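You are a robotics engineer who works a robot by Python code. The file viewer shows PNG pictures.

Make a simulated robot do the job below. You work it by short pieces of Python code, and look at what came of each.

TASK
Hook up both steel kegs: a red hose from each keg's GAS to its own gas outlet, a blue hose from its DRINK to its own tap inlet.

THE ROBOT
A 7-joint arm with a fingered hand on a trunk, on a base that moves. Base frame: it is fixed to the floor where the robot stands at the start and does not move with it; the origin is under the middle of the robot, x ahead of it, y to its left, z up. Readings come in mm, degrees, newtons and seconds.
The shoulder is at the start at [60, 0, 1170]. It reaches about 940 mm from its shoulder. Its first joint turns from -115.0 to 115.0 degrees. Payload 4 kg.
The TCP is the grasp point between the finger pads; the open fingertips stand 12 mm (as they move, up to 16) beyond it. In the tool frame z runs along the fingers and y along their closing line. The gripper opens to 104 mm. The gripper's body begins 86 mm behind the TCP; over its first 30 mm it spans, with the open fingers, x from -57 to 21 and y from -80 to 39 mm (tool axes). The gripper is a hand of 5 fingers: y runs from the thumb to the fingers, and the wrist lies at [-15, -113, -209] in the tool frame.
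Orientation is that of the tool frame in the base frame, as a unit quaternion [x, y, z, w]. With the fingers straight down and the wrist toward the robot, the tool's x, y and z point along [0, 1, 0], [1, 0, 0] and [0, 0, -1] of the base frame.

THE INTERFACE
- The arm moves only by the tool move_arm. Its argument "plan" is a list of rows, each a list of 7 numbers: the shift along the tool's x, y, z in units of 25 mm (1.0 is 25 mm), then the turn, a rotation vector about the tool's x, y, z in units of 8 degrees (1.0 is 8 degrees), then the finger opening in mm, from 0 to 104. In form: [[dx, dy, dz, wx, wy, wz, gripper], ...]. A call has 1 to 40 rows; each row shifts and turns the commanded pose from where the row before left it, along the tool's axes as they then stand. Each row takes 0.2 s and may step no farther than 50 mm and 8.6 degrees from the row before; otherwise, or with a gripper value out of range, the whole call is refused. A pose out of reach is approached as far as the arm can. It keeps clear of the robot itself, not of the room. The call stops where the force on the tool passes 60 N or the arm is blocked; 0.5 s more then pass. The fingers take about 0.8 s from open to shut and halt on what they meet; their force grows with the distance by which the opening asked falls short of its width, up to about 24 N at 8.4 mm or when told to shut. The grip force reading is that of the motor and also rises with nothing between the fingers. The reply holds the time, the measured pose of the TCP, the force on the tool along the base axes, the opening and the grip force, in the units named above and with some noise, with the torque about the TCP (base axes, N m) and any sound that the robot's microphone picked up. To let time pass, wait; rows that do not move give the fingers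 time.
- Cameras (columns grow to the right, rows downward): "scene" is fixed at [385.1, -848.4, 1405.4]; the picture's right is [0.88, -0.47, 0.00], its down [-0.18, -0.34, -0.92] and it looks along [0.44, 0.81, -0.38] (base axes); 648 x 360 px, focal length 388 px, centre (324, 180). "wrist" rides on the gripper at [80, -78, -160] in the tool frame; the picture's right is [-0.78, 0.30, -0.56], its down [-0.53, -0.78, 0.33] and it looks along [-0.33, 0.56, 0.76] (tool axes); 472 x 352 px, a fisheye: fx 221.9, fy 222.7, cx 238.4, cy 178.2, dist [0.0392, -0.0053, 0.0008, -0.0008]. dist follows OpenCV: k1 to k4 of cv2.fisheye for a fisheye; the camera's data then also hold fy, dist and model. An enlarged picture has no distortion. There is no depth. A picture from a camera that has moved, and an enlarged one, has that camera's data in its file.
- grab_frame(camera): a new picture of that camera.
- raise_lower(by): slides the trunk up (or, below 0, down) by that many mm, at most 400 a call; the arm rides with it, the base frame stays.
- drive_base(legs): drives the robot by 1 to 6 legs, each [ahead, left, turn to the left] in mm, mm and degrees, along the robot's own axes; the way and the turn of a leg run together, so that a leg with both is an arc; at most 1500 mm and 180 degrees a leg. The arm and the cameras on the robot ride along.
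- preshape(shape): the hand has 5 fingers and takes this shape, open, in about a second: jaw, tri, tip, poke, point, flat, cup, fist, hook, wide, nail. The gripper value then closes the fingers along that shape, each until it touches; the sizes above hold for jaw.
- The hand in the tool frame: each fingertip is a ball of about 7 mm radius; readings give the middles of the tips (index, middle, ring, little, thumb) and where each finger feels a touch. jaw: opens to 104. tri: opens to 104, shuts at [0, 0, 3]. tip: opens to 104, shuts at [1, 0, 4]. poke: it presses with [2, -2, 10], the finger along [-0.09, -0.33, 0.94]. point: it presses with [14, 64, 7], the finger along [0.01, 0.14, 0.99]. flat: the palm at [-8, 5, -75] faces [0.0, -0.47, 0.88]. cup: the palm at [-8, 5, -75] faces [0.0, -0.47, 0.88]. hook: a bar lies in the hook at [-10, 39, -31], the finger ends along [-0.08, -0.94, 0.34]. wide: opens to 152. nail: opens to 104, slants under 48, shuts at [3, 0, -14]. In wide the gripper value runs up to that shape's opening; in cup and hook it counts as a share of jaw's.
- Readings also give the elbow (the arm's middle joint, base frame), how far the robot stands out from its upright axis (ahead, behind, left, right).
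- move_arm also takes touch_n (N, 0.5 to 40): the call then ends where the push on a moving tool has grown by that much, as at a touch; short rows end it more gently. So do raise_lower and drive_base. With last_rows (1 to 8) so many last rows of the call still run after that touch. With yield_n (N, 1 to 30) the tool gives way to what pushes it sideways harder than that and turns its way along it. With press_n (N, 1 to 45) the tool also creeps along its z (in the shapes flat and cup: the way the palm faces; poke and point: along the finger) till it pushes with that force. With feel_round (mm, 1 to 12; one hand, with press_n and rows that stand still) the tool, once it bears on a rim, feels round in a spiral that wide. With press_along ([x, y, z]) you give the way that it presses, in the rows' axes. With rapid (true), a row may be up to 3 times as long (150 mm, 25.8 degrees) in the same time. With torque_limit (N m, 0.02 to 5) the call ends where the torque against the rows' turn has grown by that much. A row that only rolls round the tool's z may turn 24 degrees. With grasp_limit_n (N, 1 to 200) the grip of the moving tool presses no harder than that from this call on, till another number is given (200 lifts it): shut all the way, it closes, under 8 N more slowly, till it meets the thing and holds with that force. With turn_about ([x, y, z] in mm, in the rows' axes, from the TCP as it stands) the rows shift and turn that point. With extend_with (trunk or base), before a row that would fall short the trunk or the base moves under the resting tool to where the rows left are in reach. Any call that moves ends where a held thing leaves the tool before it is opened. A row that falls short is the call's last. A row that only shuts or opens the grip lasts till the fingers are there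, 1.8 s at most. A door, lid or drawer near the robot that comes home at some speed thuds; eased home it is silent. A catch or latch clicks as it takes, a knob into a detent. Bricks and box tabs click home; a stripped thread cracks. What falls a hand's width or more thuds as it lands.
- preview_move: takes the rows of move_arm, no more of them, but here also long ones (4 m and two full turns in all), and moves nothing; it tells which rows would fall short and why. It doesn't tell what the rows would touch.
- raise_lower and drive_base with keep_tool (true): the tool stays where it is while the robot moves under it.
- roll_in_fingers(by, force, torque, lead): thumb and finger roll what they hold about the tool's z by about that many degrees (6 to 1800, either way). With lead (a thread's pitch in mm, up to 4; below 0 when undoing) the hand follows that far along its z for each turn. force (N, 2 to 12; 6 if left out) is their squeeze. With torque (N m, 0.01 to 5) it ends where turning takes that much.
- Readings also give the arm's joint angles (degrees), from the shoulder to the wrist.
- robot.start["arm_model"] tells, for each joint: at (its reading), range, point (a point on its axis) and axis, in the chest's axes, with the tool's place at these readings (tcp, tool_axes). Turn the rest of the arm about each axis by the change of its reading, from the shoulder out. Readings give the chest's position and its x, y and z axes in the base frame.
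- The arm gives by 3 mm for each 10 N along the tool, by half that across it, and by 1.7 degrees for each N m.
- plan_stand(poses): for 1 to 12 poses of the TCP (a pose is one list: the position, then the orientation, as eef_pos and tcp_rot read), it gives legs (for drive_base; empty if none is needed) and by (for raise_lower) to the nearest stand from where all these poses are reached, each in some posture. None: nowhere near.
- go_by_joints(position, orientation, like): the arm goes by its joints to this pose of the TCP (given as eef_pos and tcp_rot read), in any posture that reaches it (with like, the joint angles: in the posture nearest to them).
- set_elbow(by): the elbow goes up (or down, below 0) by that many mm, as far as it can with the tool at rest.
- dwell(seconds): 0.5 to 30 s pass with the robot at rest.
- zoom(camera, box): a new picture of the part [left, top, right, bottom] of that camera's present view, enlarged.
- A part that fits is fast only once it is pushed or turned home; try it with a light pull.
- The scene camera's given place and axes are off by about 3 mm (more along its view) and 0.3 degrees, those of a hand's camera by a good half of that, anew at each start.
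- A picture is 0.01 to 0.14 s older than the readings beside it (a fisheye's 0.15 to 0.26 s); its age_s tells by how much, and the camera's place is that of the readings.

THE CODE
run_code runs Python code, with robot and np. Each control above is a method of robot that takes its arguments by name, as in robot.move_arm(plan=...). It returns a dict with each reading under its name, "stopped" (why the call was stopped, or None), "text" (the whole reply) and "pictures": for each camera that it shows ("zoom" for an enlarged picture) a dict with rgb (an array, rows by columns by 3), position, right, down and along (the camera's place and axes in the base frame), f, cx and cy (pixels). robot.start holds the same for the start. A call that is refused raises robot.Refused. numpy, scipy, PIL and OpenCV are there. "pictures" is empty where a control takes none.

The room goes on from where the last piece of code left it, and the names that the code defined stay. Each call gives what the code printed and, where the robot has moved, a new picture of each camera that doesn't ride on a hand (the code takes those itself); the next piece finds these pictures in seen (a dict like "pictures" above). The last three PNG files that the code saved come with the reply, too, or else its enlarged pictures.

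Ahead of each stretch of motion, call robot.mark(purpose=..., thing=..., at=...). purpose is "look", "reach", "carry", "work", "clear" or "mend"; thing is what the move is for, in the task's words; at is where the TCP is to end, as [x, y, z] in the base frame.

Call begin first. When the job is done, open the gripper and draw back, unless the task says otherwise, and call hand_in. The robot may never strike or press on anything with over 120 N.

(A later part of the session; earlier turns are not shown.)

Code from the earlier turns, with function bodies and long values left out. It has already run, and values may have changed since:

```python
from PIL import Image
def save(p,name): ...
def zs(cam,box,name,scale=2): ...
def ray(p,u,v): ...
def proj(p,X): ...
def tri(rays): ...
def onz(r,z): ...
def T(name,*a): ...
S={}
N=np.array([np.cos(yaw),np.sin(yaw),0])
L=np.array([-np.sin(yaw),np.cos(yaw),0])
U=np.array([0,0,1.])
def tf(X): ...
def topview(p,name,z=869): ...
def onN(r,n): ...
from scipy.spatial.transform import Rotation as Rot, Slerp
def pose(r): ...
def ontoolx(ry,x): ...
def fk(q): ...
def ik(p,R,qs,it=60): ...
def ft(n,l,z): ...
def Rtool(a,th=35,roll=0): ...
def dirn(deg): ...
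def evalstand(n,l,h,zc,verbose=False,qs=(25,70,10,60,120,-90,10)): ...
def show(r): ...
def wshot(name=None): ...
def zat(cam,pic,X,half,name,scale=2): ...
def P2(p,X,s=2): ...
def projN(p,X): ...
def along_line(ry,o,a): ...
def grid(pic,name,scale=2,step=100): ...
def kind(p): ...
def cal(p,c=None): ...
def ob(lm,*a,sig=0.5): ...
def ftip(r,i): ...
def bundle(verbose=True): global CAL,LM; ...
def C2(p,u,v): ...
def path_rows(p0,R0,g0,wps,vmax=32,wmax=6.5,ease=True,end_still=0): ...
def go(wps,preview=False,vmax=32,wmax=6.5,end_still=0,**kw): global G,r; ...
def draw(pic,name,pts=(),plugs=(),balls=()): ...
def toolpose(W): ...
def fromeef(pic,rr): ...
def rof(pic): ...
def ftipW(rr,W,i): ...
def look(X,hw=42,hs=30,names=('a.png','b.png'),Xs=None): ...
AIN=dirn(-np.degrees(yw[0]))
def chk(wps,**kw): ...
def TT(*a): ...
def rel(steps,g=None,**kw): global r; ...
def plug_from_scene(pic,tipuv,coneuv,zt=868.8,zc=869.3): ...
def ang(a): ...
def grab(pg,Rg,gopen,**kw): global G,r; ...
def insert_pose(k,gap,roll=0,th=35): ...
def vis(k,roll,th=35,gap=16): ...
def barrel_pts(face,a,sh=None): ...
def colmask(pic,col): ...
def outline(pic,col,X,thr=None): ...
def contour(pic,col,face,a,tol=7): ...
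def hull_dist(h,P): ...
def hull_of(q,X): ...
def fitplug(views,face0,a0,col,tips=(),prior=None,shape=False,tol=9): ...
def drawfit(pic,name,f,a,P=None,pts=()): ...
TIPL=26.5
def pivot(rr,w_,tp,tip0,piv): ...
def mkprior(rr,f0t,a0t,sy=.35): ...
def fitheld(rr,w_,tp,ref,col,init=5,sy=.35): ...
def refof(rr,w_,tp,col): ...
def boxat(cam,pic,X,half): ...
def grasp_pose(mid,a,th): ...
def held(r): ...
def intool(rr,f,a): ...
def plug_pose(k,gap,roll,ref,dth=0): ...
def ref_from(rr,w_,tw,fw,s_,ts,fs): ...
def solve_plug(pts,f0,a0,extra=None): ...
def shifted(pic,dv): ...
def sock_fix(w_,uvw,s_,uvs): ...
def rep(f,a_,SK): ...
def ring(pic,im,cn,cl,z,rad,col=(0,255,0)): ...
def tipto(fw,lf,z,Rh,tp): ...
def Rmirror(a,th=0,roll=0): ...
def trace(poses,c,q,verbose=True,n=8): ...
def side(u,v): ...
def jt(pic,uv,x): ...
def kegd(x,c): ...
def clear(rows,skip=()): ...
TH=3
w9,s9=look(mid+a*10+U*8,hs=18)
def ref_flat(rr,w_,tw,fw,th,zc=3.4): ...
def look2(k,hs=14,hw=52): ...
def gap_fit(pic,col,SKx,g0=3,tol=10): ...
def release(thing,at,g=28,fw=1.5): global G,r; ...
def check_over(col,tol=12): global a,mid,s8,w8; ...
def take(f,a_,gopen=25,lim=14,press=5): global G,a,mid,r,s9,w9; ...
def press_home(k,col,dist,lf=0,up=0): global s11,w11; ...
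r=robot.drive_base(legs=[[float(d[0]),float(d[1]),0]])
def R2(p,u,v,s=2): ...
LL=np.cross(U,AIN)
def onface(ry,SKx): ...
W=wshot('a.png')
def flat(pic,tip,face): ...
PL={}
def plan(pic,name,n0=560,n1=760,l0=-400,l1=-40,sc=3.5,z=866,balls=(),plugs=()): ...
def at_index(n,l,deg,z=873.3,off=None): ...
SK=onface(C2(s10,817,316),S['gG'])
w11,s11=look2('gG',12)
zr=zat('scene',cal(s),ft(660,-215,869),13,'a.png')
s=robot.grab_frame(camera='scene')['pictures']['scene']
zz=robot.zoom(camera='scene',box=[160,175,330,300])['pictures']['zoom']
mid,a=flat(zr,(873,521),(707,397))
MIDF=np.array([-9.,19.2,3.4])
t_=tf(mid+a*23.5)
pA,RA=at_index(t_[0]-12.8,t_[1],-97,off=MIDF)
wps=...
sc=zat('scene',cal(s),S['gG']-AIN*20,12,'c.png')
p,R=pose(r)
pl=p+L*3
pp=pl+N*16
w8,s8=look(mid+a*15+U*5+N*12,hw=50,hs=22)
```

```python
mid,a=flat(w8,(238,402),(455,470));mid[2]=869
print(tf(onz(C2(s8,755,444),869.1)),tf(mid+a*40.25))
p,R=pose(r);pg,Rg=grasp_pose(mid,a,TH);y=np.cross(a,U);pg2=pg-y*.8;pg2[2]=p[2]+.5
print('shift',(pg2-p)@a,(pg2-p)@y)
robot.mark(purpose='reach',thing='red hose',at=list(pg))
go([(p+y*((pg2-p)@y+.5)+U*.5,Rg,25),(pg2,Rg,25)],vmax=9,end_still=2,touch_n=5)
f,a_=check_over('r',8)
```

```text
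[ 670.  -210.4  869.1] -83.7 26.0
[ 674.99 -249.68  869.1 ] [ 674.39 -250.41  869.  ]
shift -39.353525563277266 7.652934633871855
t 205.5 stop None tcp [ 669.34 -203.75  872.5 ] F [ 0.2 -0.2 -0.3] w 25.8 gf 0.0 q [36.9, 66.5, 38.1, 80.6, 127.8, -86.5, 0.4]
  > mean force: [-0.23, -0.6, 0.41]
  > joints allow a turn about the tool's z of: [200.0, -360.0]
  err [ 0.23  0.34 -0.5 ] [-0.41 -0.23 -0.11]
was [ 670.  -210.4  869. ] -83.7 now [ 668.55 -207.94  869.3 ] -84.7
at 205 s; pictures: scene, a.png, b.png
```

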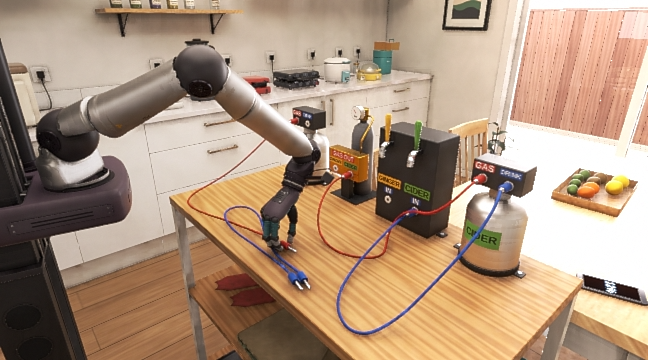

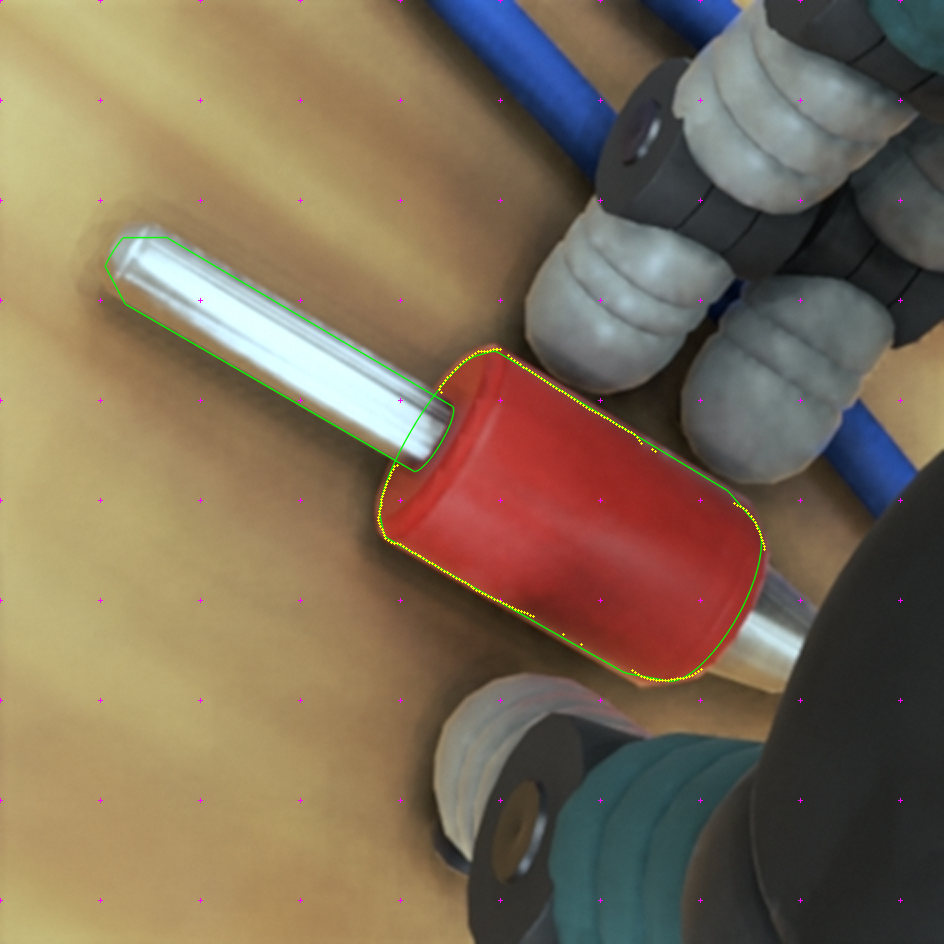

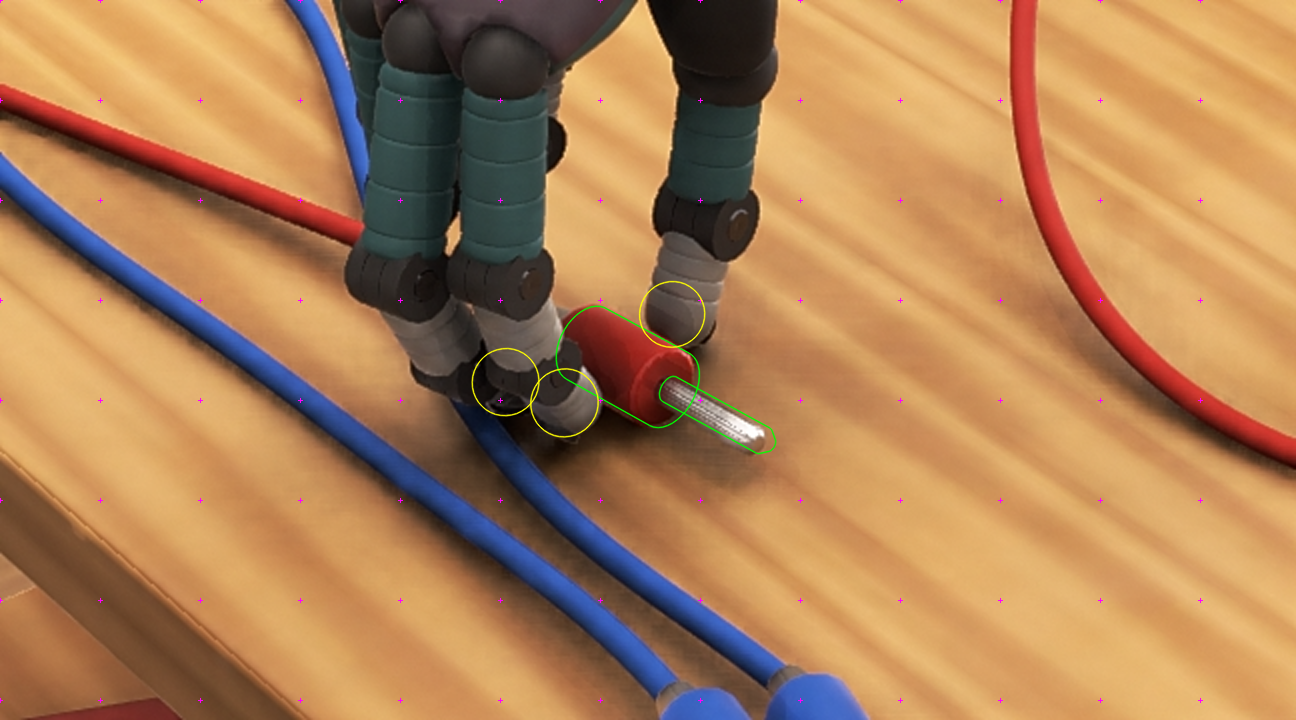

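```python
y=np.cross(a_,U);BACK=6.4
take(f-y*1.8,a_,gopen=25)
```

```text
t 206.8 stop stopped in row 1: the force on the tool changed by as much as was asked; the commanded pose now lies on the row's line, as far along as the tool got tcp [ 668.83 -202.81  872.4 ] F [ 0.7 -0.2  1.3] w 25.7 gf 0.1 q [37.2, 66.7, 38.3, 80.4, 128.4, -86.8, 0.1]
  > touch: [-, [-13.1, 17.5, 11.7], -, -, -]
  > joints allow a turn about the tool's z of: [200.0, -360.0]
  > stopped in row 1: the force on the tool changed by as much as was asked; the commanded pose now lies on the row's line, as far along as the tool got
  err [ 0.09 -1.49  3.1 ] [0.25 0.27 0.2 ]
t 208.6 stop None tcp [ 669.01 -202.95  872.2 ] F [0.1 1.5 3.6] w 12.3 gf 14.4 q [37.2, 66.9, 38.2, 80.2, 128.4, -86.7, 0.1]
  > mean force: [0.06, 0.41, 4.08]
  > touch: [[8.4, 8.6, 4.9], [-7.7, 7.9, 5.2], -, -, [1.0, -10.9, 3.6]]
  > joints allow a turn about the tool's z of: [200.0, -360.0]
t 209.7 stop None tcp [ 668.93 -201.91  879.8 ] F [-0.8  0.2 -0.9] w 11.8 gf 9.7 q [37.5, 65.8, 38.6, 80.7, 128.8, -87.3, -0.2]
  > touch: [[8.8, 7.5, 3.6], [-6.0, 7.8, 4.1], -, -, [1.5, -9.5, 3.0]]
  > joints allow a turn about the tool's z of: [200.0, -360.0]
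[[8.3, 12.7, 4.2], [-8.9, 12.2, 3.4], [-25.4, -3.1, -66.5], [-37.3, -4.6, -69.7], [0.3, -15.3, 2.7]]
at 210 s; pictures: scene, a.png, b.png
```

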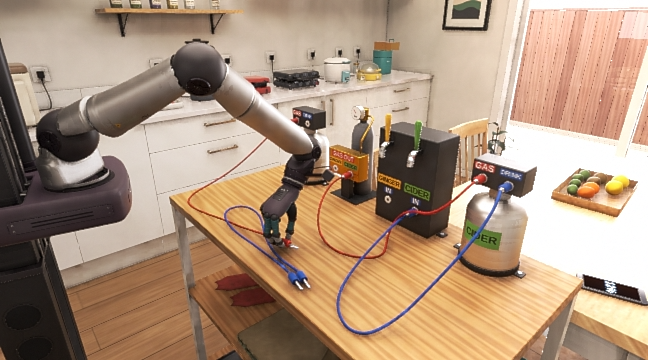

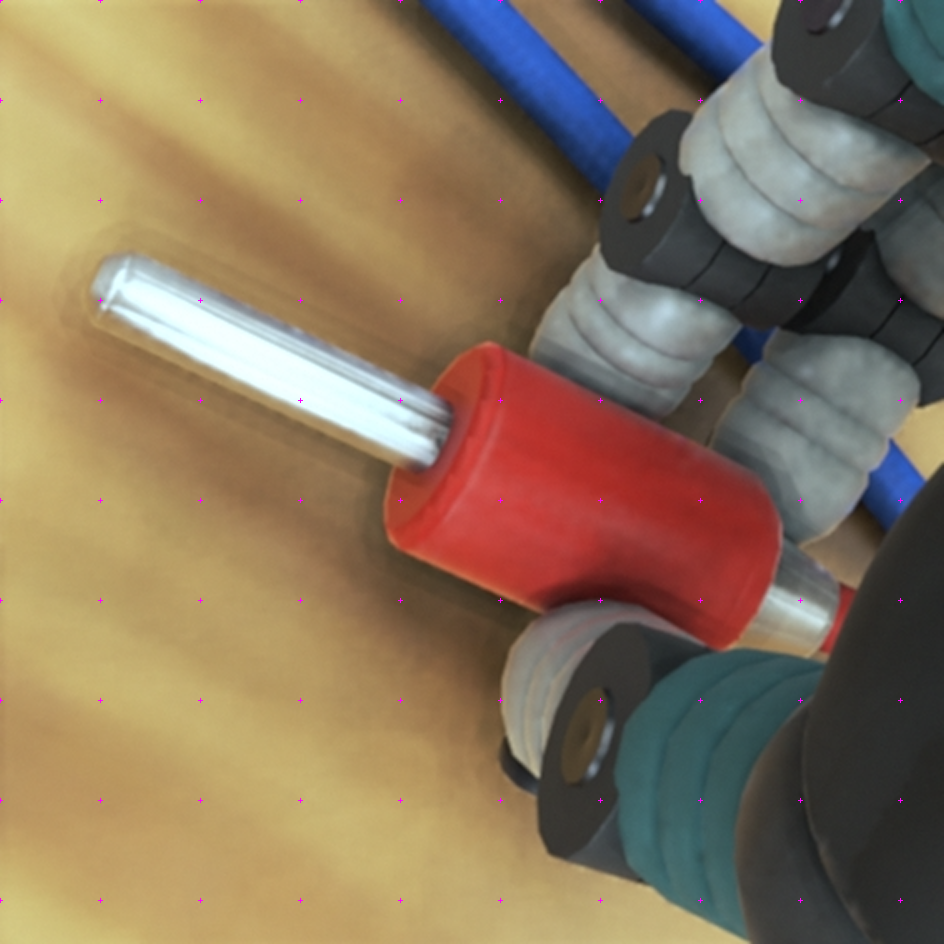

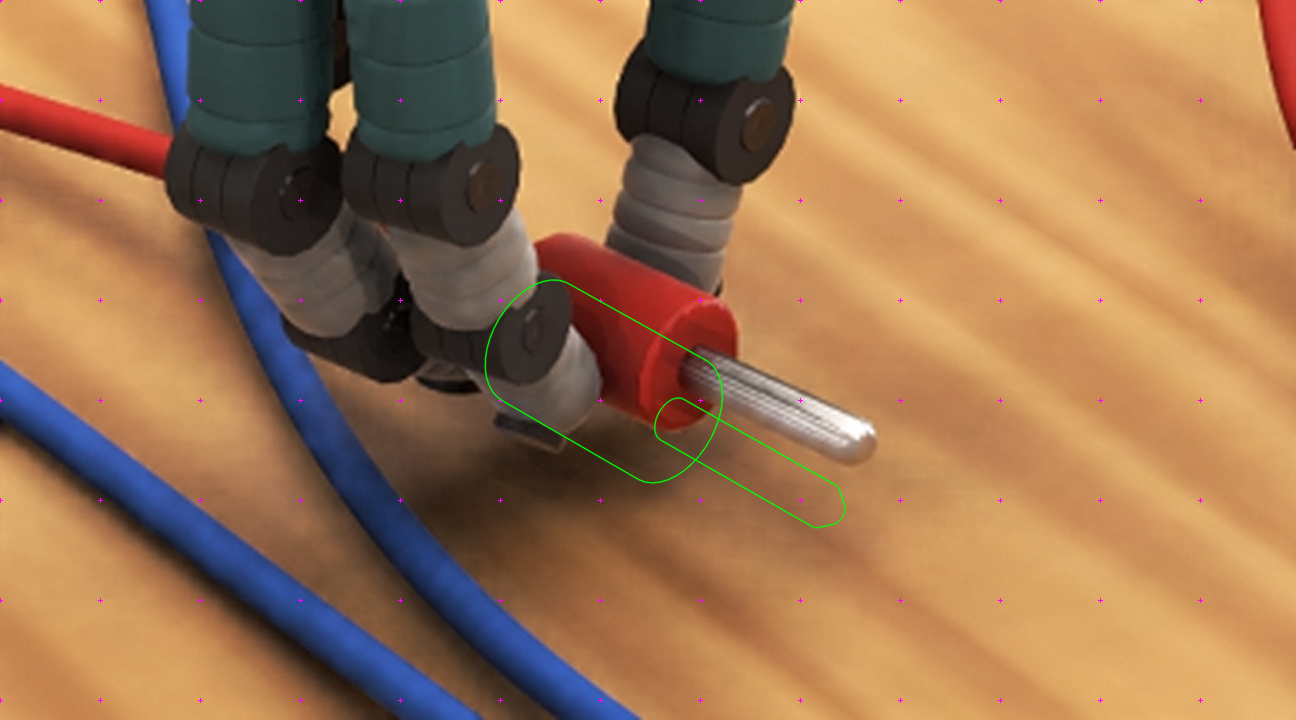

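```python
p,R=pose(r)
ref=ref_flat(r,w9,(127,290),(434,434),TH)
f,a_=solve_plug([(w9,127,290,26.5,2),(w9,434,434,0,3),(s9,850,440,26.5,6),(s9,697,368,0,6)],p+R@ref[0],R@ref[1]);print(R.T@(f-p),R.T@a_)
ref=(np.array([21.3,-1.3,3.]),np.array([1,-.1,.015])/np.linalg.norm([1,-.1,.015]))
roll=7
pi,Ri=plug_pose('mG',15,roll,ref,0);pi=pi-U*.5
wps=[(ft(690,-190,900),Rtool(dirn(-74),TH),0),(ft(770,-125,950),Rtool(dirn(-42),TH,3),0),(ft(852,-72,968),Rtool(dirn(-14),TH,6),0),(pi-AIN*8,Ri,0),(pi,Ri,0)]
chk(wps+[(pi+AIN*45,Ri,0)])
robot.mark(purpose='carry',thing='red hose',at=list(pi+AIN*44))
go(wps,vmax=30,wmax=6,end_still=2);print(r['fingertips'])
SK=S['mG'];w10,s10=look2('mG',13);draw(w10,'a.png',pts=[SK]);draw(s10,'b.png',pts=[SK])
```

```text
tip [47.37 -3.23  5.88] face [20.7  -1.09  4.48] len 26.8
resid [-0.4  0.  -0.6  0.1 -1.7 -0.7 -2.1 -1. ]
[21.29 -1.84  3.12] [ 1.   -0.08  0.05]
clearance [(('tMid', 'manif'), 5), (('thumb', 'manif'), 5), (('tIP', 'manif'), 8), (('iPIP', 'manif'), 9), (('palm', 'manif'), 15), (('palm', 'gas'), 18), (('cuff', 'gHead'), 26)] q [  6.  74.  48.  43. 105. -87. -67.]
17 every row is in reach
t 214.0 stop None tcp [914.26 -57.9  959.4 ] F [-0.4 -0.4  0.1] w 10.4 gf 9.9 q [12.8, 67.2, 48.3, 61.0, 105.1, -84.0, -58.4]
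  > mean force: [0.25, 0.1, -0.25]
  > touch: [[8.1, 8.1, 5.4], [-7.2, 6.2, 4.8], -, -, [1.7, -9.2, 2.7]]
  > joints allow a turn about the tool's z of: [50.0, -110.0]
  err [-0.54  1.58 -1.31] [-0.42 -0.15  0.37]
[[8.9, 13.2, 4.4], [-9.1, 11.1, 4.0], [-25.4, -3.1, -66.5], [-37.3, -4.6, -69.7], [0.8, -14.7, 2.9]]
at 214 s; pictures: scene, a.png, b.png
```

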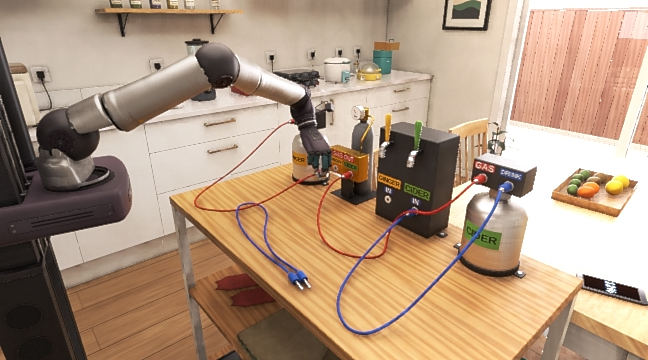

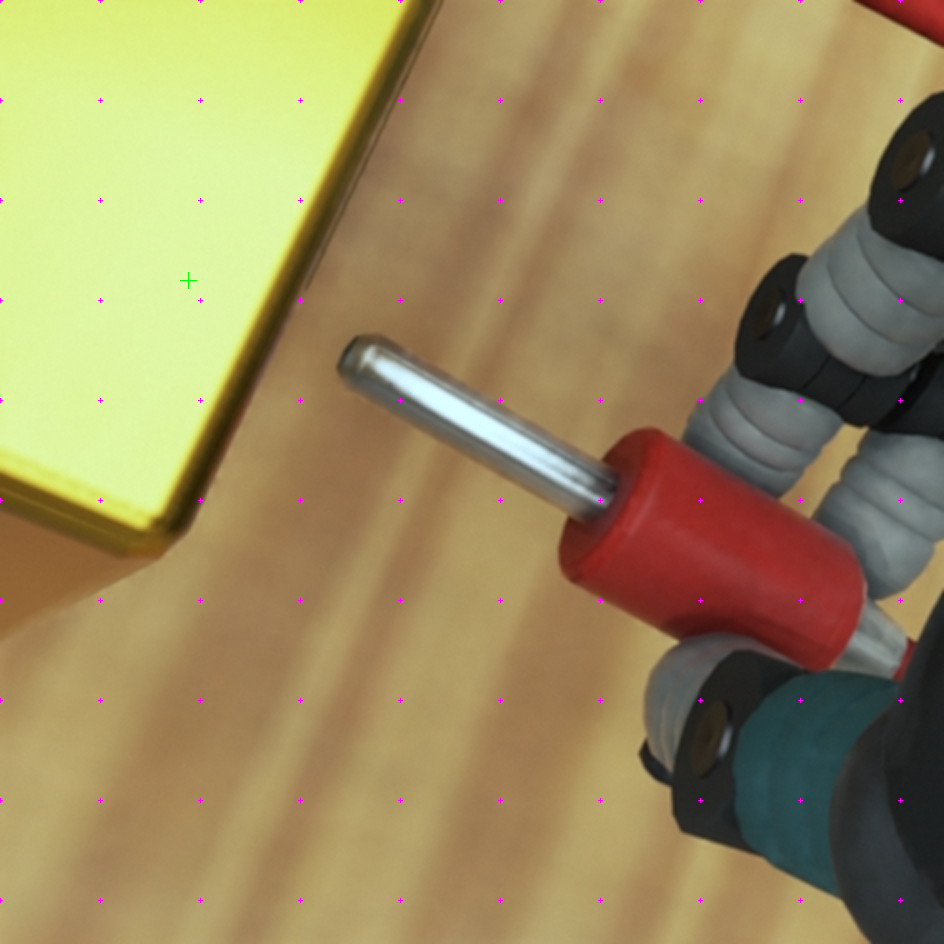

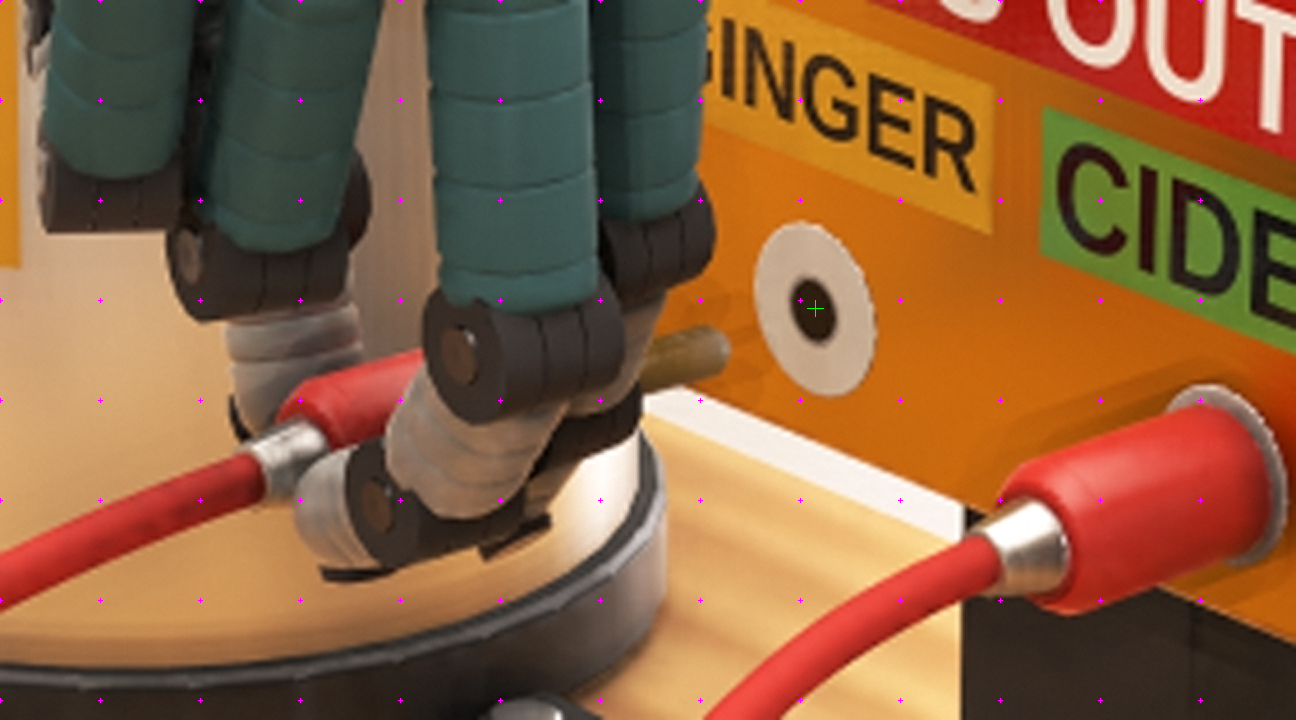

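```python
p,R=pose(r)
SK=onface(C2(s10,814,310),S['mG']);print(tf(SK))
f,a_=solve_plug([(w10,366,363,26.5,2),(w10,601,492,0,3),(s10,707,351,26.5,4),(s10,250,477,-37,5)],p+R@ref[0],R@ref[1]);d0=rep(f,a_,SK)
print('in tool',R.T@(f-p),R.T@a_)
for uv in [(440,1),(300,295),(205,500)]:
    X=onz(C2(w10,*uv),SK[2]+62.5);print('edge fwd',(X-SK)@AIN,tf(X))
for dn in (1,0,-1):
    X=onface(C2(s10,707,351),SK+AIN*(d0[0]+dn));print(dn,(X-SK)@LL,(X-SK)[2])
drawfit(w10,'a.png',f,a_);drawfit(s10,'b.png',f,a_,pts=[f-a_*37,SK])
```

```text
[980.66 -60.69 958.15]
resid [ 0.5 -0.3 -1.1 -0.2 -1.5  0.1  0.6 -0.4]
ball centre from socket (fwd,left,up) [-18.1   -0.67  -0.47] pitch 0.3 yaw -3.7
in tool [21.86 -0.89  2.07] [ 1.   -0.03  0.  ]
edge fwd -0.7320132131853897 [ 979.87  -65.53 1020.65]
edge fwd -0.7498310386531895 [ 980.12  -43.33 1020.65]
edge fwd -0.8924708814985606 [ 980.15  -29.88 1020.65]
1 -0.5785434278744125 -0.6874374749338585
0 -1.7021471672597182 -0.10491794745712468
-1 -2.8257509066449127 0.4776015800196092
at 214 s; pictures: a.png, b.png
```

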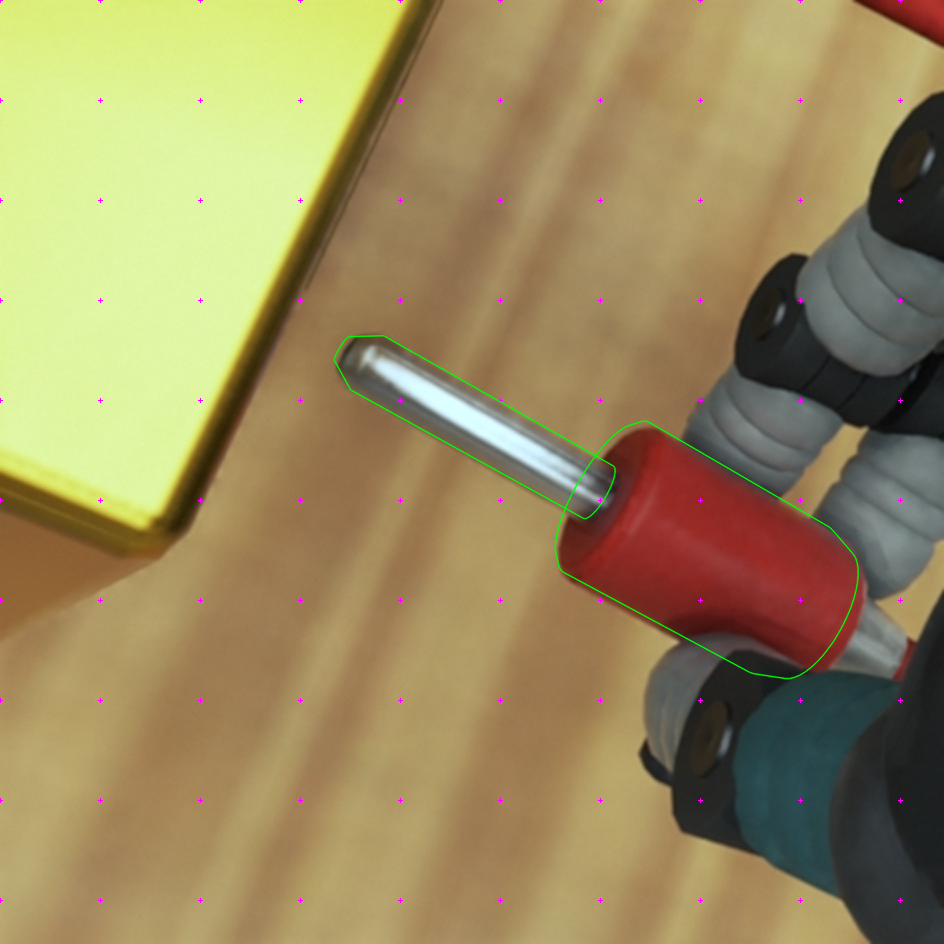

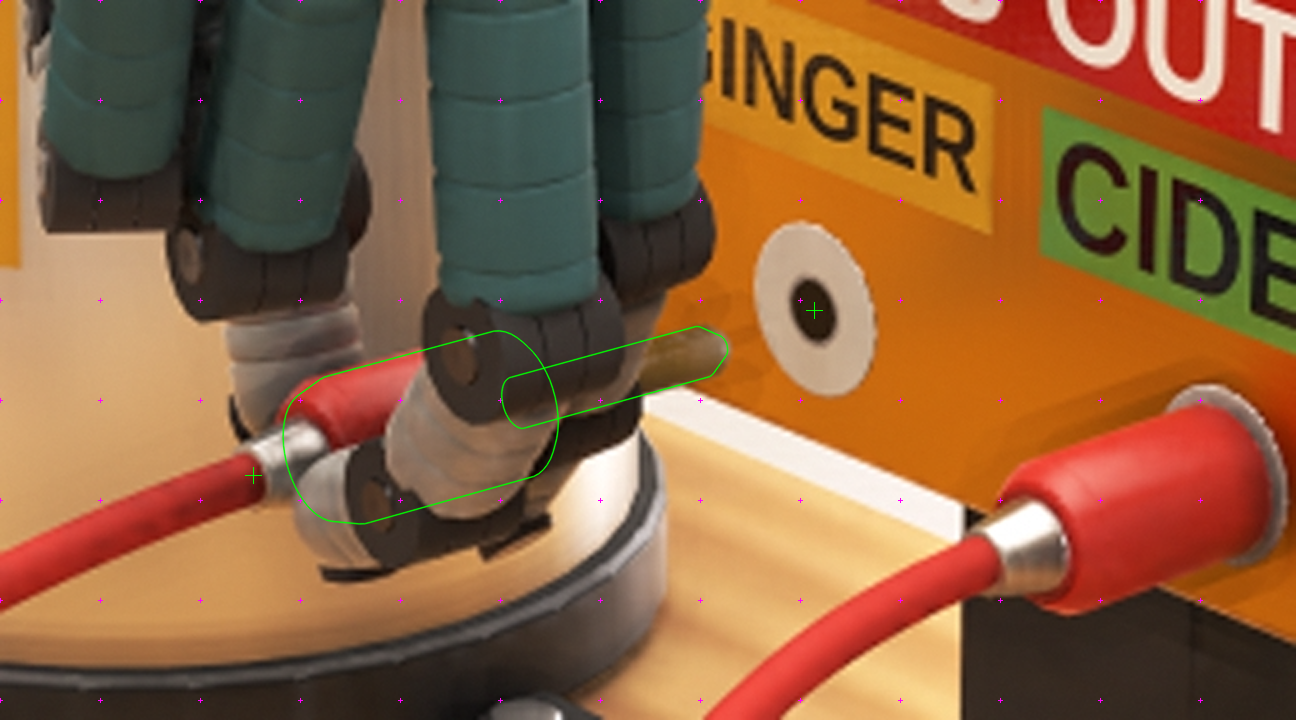

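```python
p,R=pose(r);tip=f+a_*TIPL
Rz=Rot.from_rotvec(U*np.radians(3.0)).as_matrix()
p1_=tip+Rz@(p-tip)+LL*.8+U*.55;R1_=Rz@R
robot.mark(purpose='work',thing='red hose',at=list(p1_+AIN*44))
go([(p1_+AIN*8,R1_,0),(p1_+AIN*27,R1_,0)],vmax=4.5,touch_n=4);print(r['fingertips'])
w11,s11=look2('mG',13);p,R=pose(r)
f,a_,Ps=fitplug([w11],p+R@np.array([21.8,-1,2.]),R@np.array([1,-.03,0]),'r',prior=lambda f,a:np.tile([(f+a*(-(f-SK)@AIN)-SK)[2]/.5,(a[2]*57)/2],20));rep(f,a_,SK);print('gap',(SK-f)@AIN);drawfit(w11,'a.png',f,a_,Ps[0]);drawfit(s11,'b.png',f,a_,pts=[f-a_*37])
for g in (16,18,20): print(g,P2(cal(s11),SK-AIN*(g+37)))
```

```text
t 216.5 stop None tcp [939.87 -61.65 960.1 ] F [-2.6  0.7  0.1] w 11.7 gf 14.0 q [10.1, 70.3, 47.9, 52.9, 104.1, -84.3, -64.8]
  > touch: [[8.0, 8.4, 4.1], [-6.9, 7.2, 4.3], -, -, [0.2, -10.1, 3.2]]
  > joints allow a turn about the tool's z of: [30.0, -100.0]
  err [-1.3  -1.68  0.15] [-0.12  0.19 -0.45]
[[8.9, 12.1, 3.2], [-10.5, 12.1, 4.3], [-25.4, -3.1, -66.5], [-37.3, -4.6, -69.7], [0.1, -15.7, 3.1]]
ball centre from socket (fwd,left,up) [ 6.01 -0.87  0.01] pitch 0.1 yaw -1.0
gap 20.485785381526203
16 [466.32 417.39]
18 [452.84 421.55]
20 [439.34 425.72]
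at 216 s; pictures: scene, a.png, b.png
```

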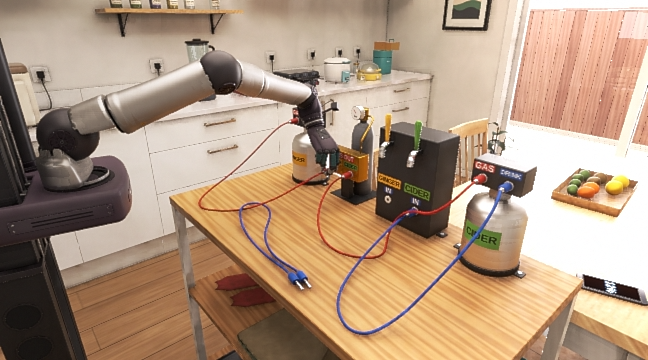

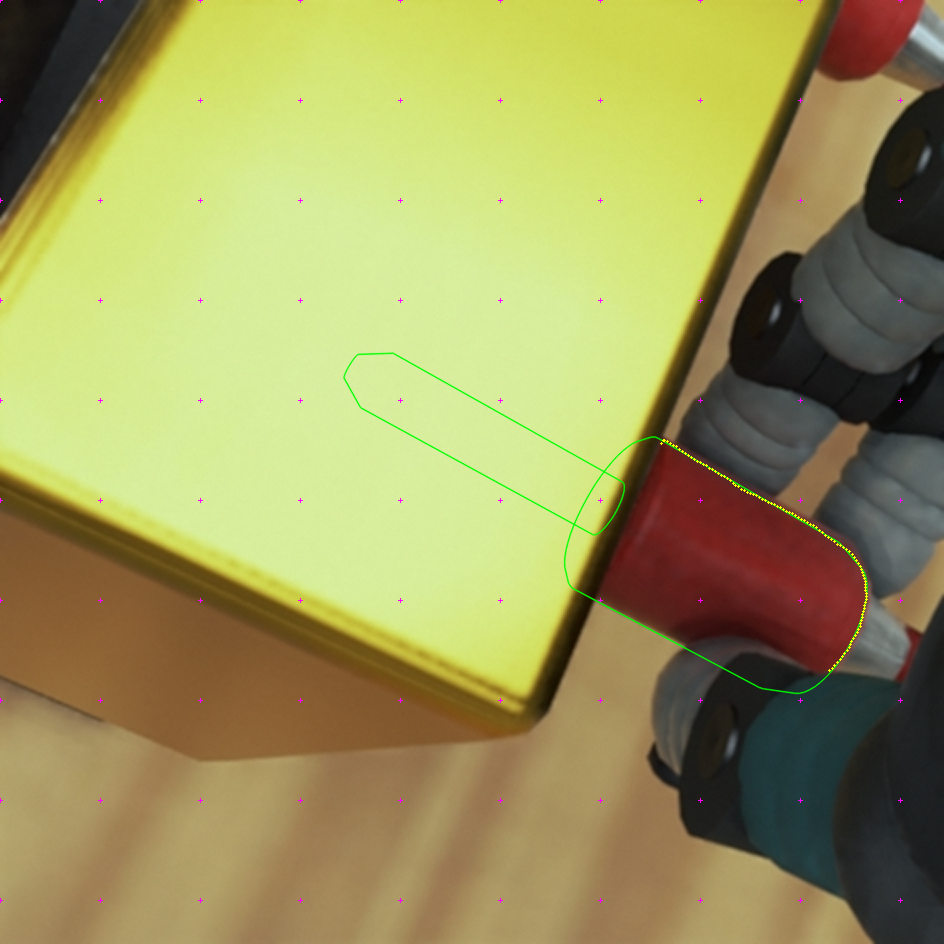

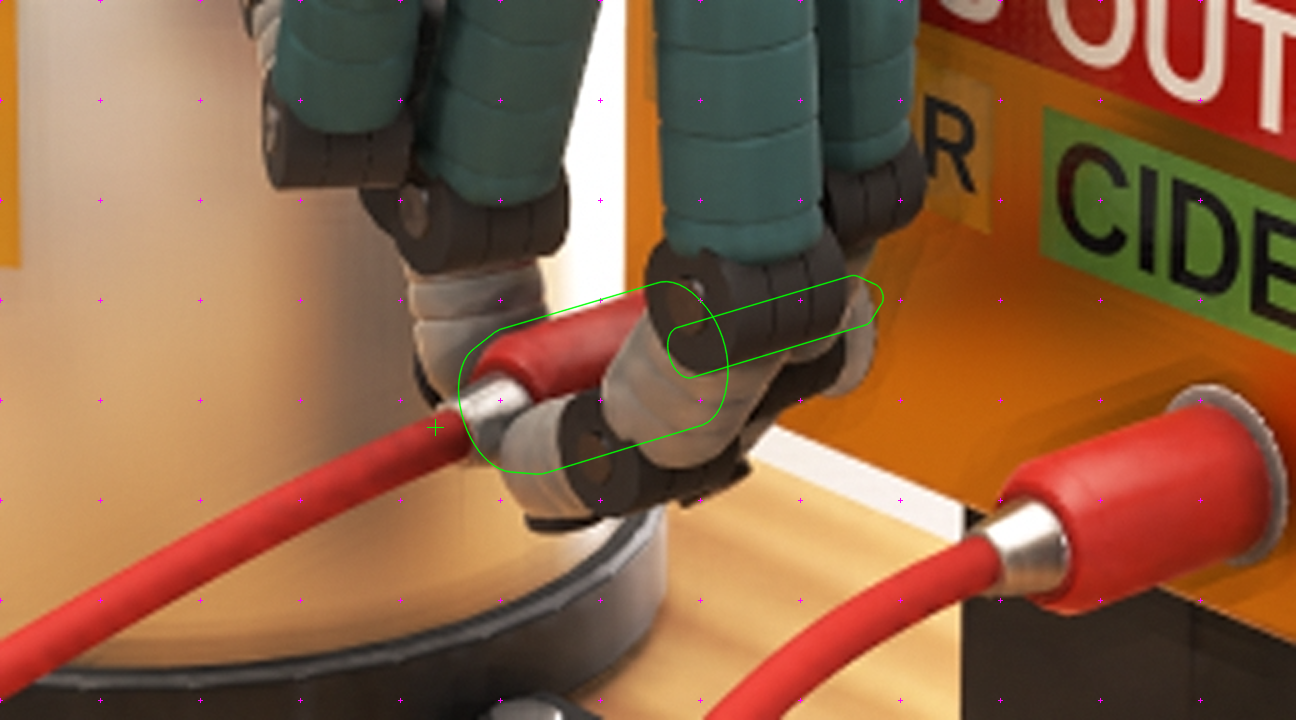

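```python
p,R=pose(r)
robot.mark(purpose='work',thing='red hose',at=list(p+AIN*20))
dist=28.5;n=7;st=(dist-4)/n
rel([(0,0,.3),(2,0,.5),(2,0,.3)]+[(st,0,0)]*n+[(0,0,0)],touch_n=24,grasp_limit_n=200);print(r['fingertips'])
w11,s11=look2('mG',13);draw(w11,'a.png');drawfit(s11,'b.png',SK,AIN,pts=[SK-AIN*37])
```

```text
t 218.9 stop None tcp [960.26 -63.08 960.9 ] F [-20.8   1.    0.3] w 9.5 gf 24.6 q [6.1, 74.2, 47.5, 42.3, 103.9, -86.5, -70.0]
  > touch: [[6.0, 7.7, 3.4], [-7.1, 7.8, 3.1], -, -, [-2.3, -9.7, 3.1]]
  > joints allow a turn about the tool's z of: [20.0, -100.0]
  > heard: snap
[[6.8, 11.8, 3.9], [-8.7, 11.7, 4.2], [-25.4, -3.1, -66.5], [-37.3, -4.6, -69.7], [-1.8, -14.6, 3.3]]
at 219 s; pictures: scene, a.png, b.png
```

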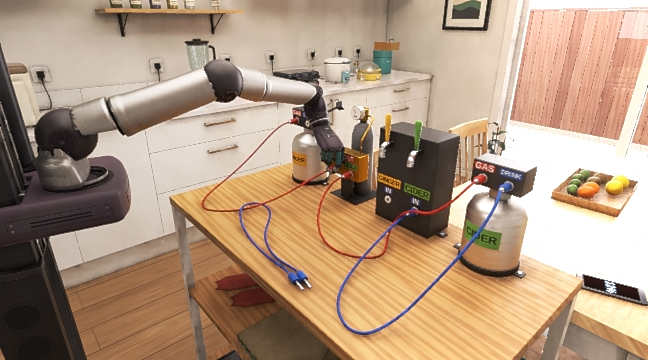

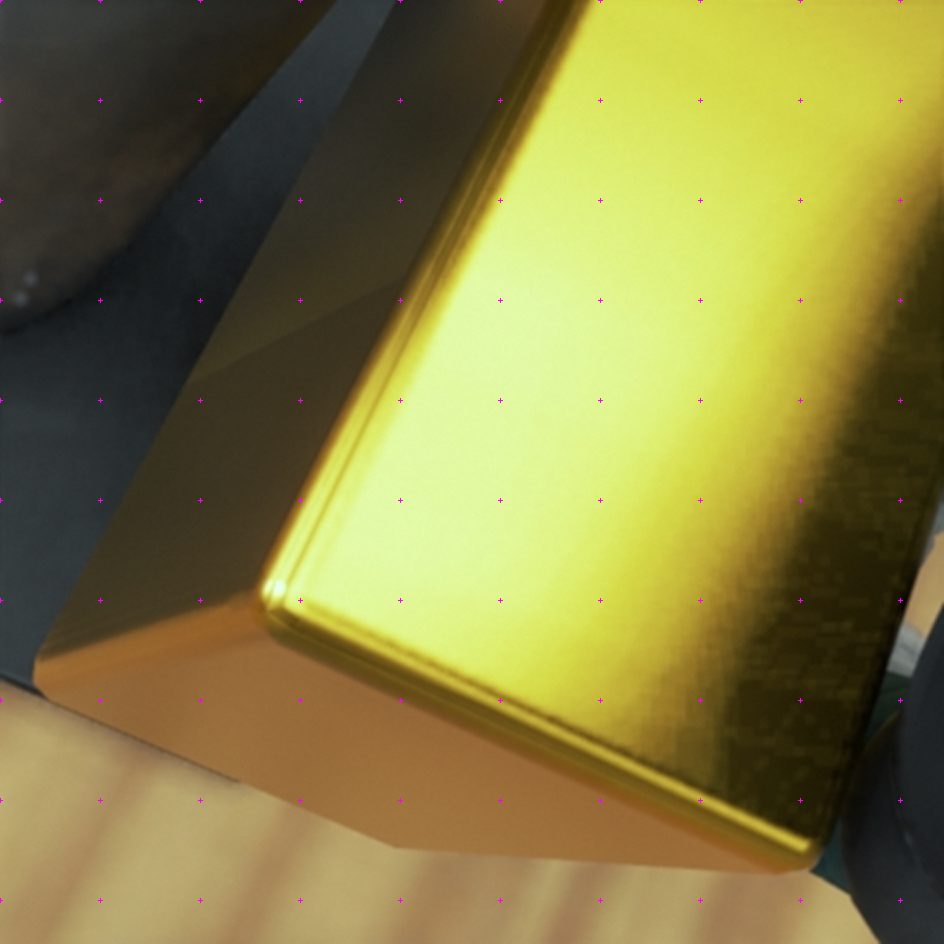

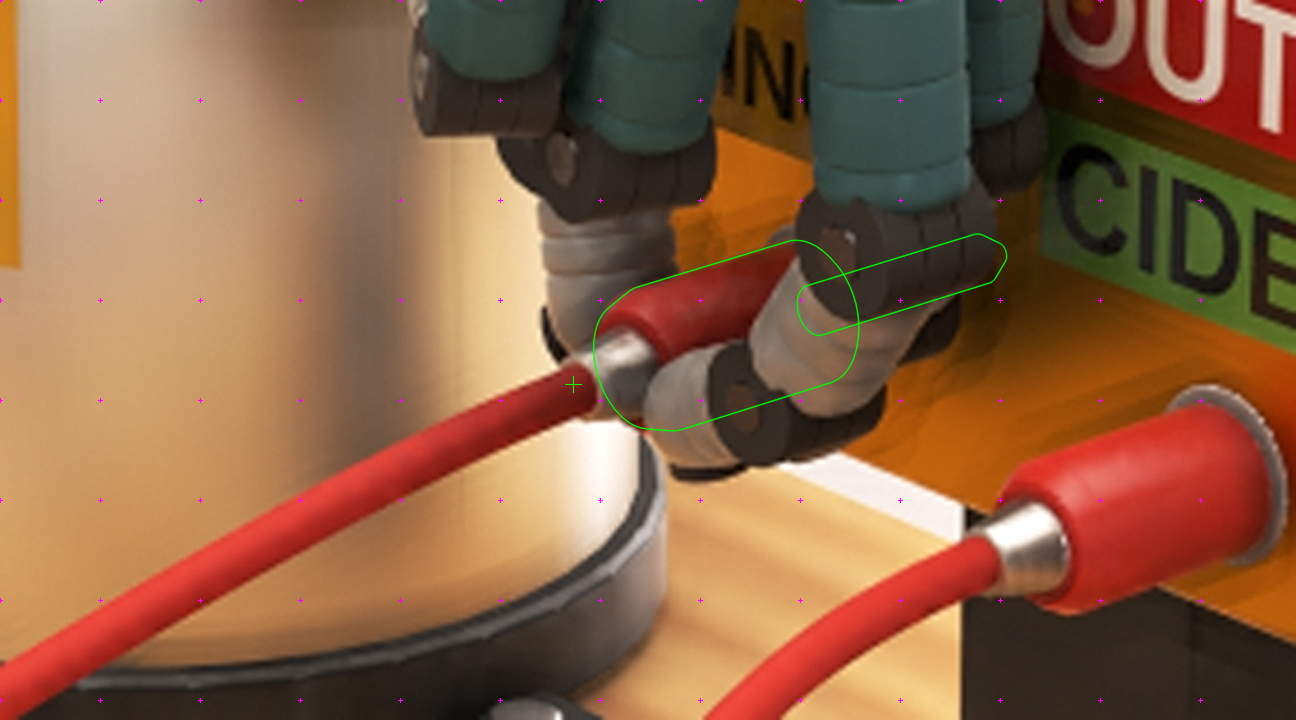

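```python
p,R=pose(r)
robot.mark(purpose='work',thing='red hose',at=list(p-AIN*13.5))
rel([(-4.5,0,0),(-4.5,0,0),(-4.5,0,0),(0,0,0),(0,0,0),(0,0,0)])
w11,s11=look2('mG',13);drawfit(s11,'b.png',SK,AIN,pts=[SK-AIN*37])
zb=zat('scene',cal(s),ft(610,-340,869),15,'a.png');draw(zb,'a.png',plugs=[PL['B1a'],PL['B1b']])
s=robot.grab_frame(camera='scene')['pictures']['scene']
zz=zs('scene',[180,150,440,300],'c.png')
```

```text
t 220.3 stop None tcp [957.63 -61.56 960.8 ] F [ 5.1 -0.5 -0.7] w 8.9 gf 24.2 q [7.9, 72.3, 47.8, 47.0, 103.8, -85.1, -67.6]
  > mean force: [3.0, 0.16, -1.46]
  > touch: [[11.2, 8.1, 4.4], [-6.7, 7.6, 3.1], -, -, [1.1, -8.8, 2.5]]
  > joints allow a turn about the tool's z of: [20.0, -100.0]
at 220 s; pictures: scene, b.png, a.png, c.png
```

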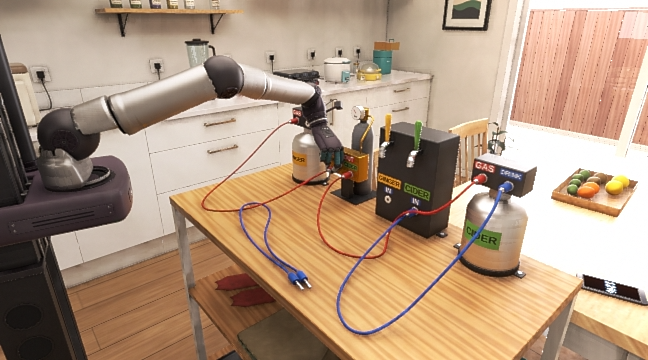

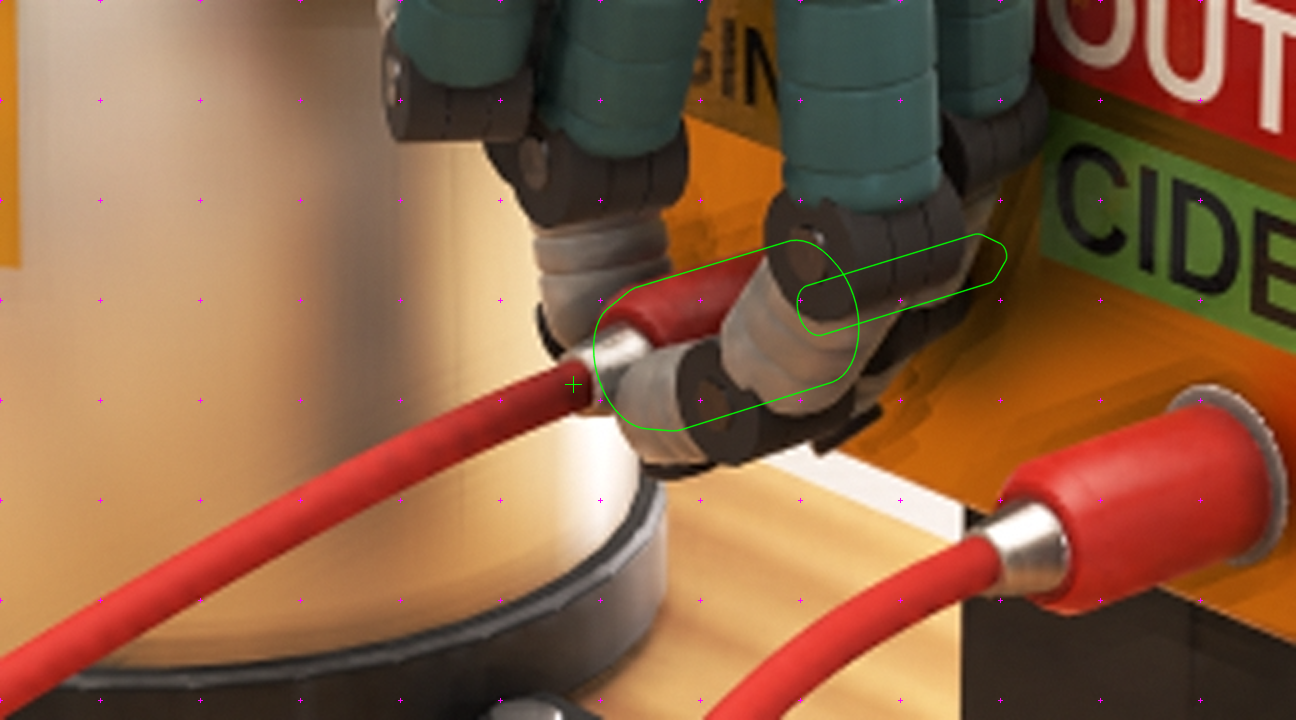

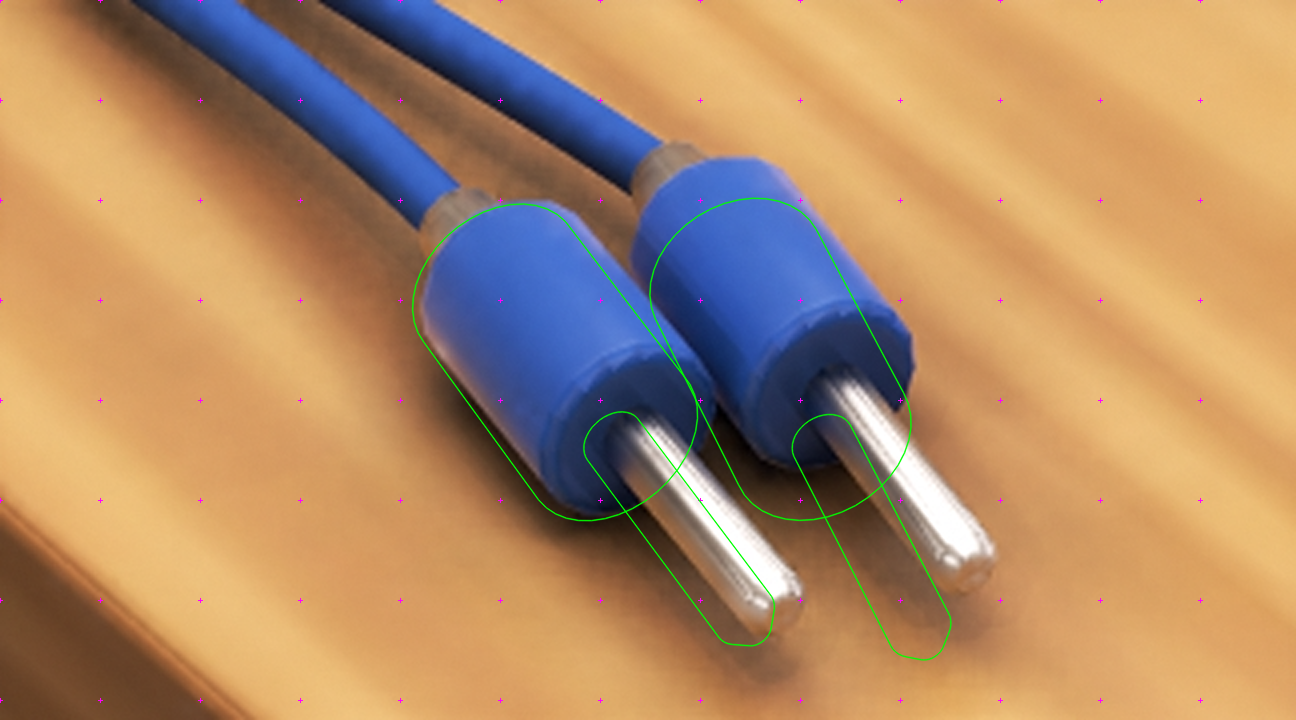

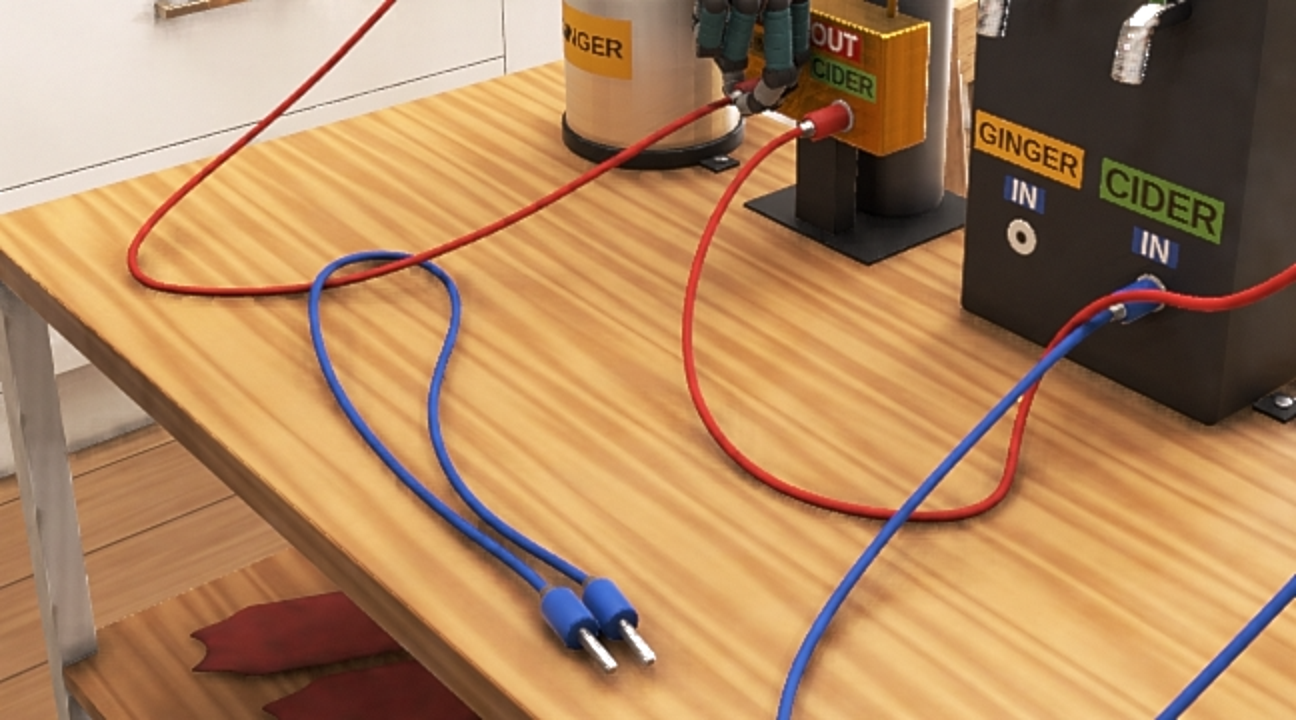

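```python
Wold=W
W=fromeef(wshot(),r)
wp=fromeef(zat('wrist',cal(W),ft(985,-190,1080),70,'a.png'),r);draw(wp,'a.png')
sp=zat('scene',cal(s),ft(985,-200,1085),30,'b.png');draw(sp,'b.png')
Image.fromarray(W['rgb']).resize((944,704),Image.LANCZOS).save('c.png')
```

```text
at 220 s; pictures: a.png, b.png, c.png
```

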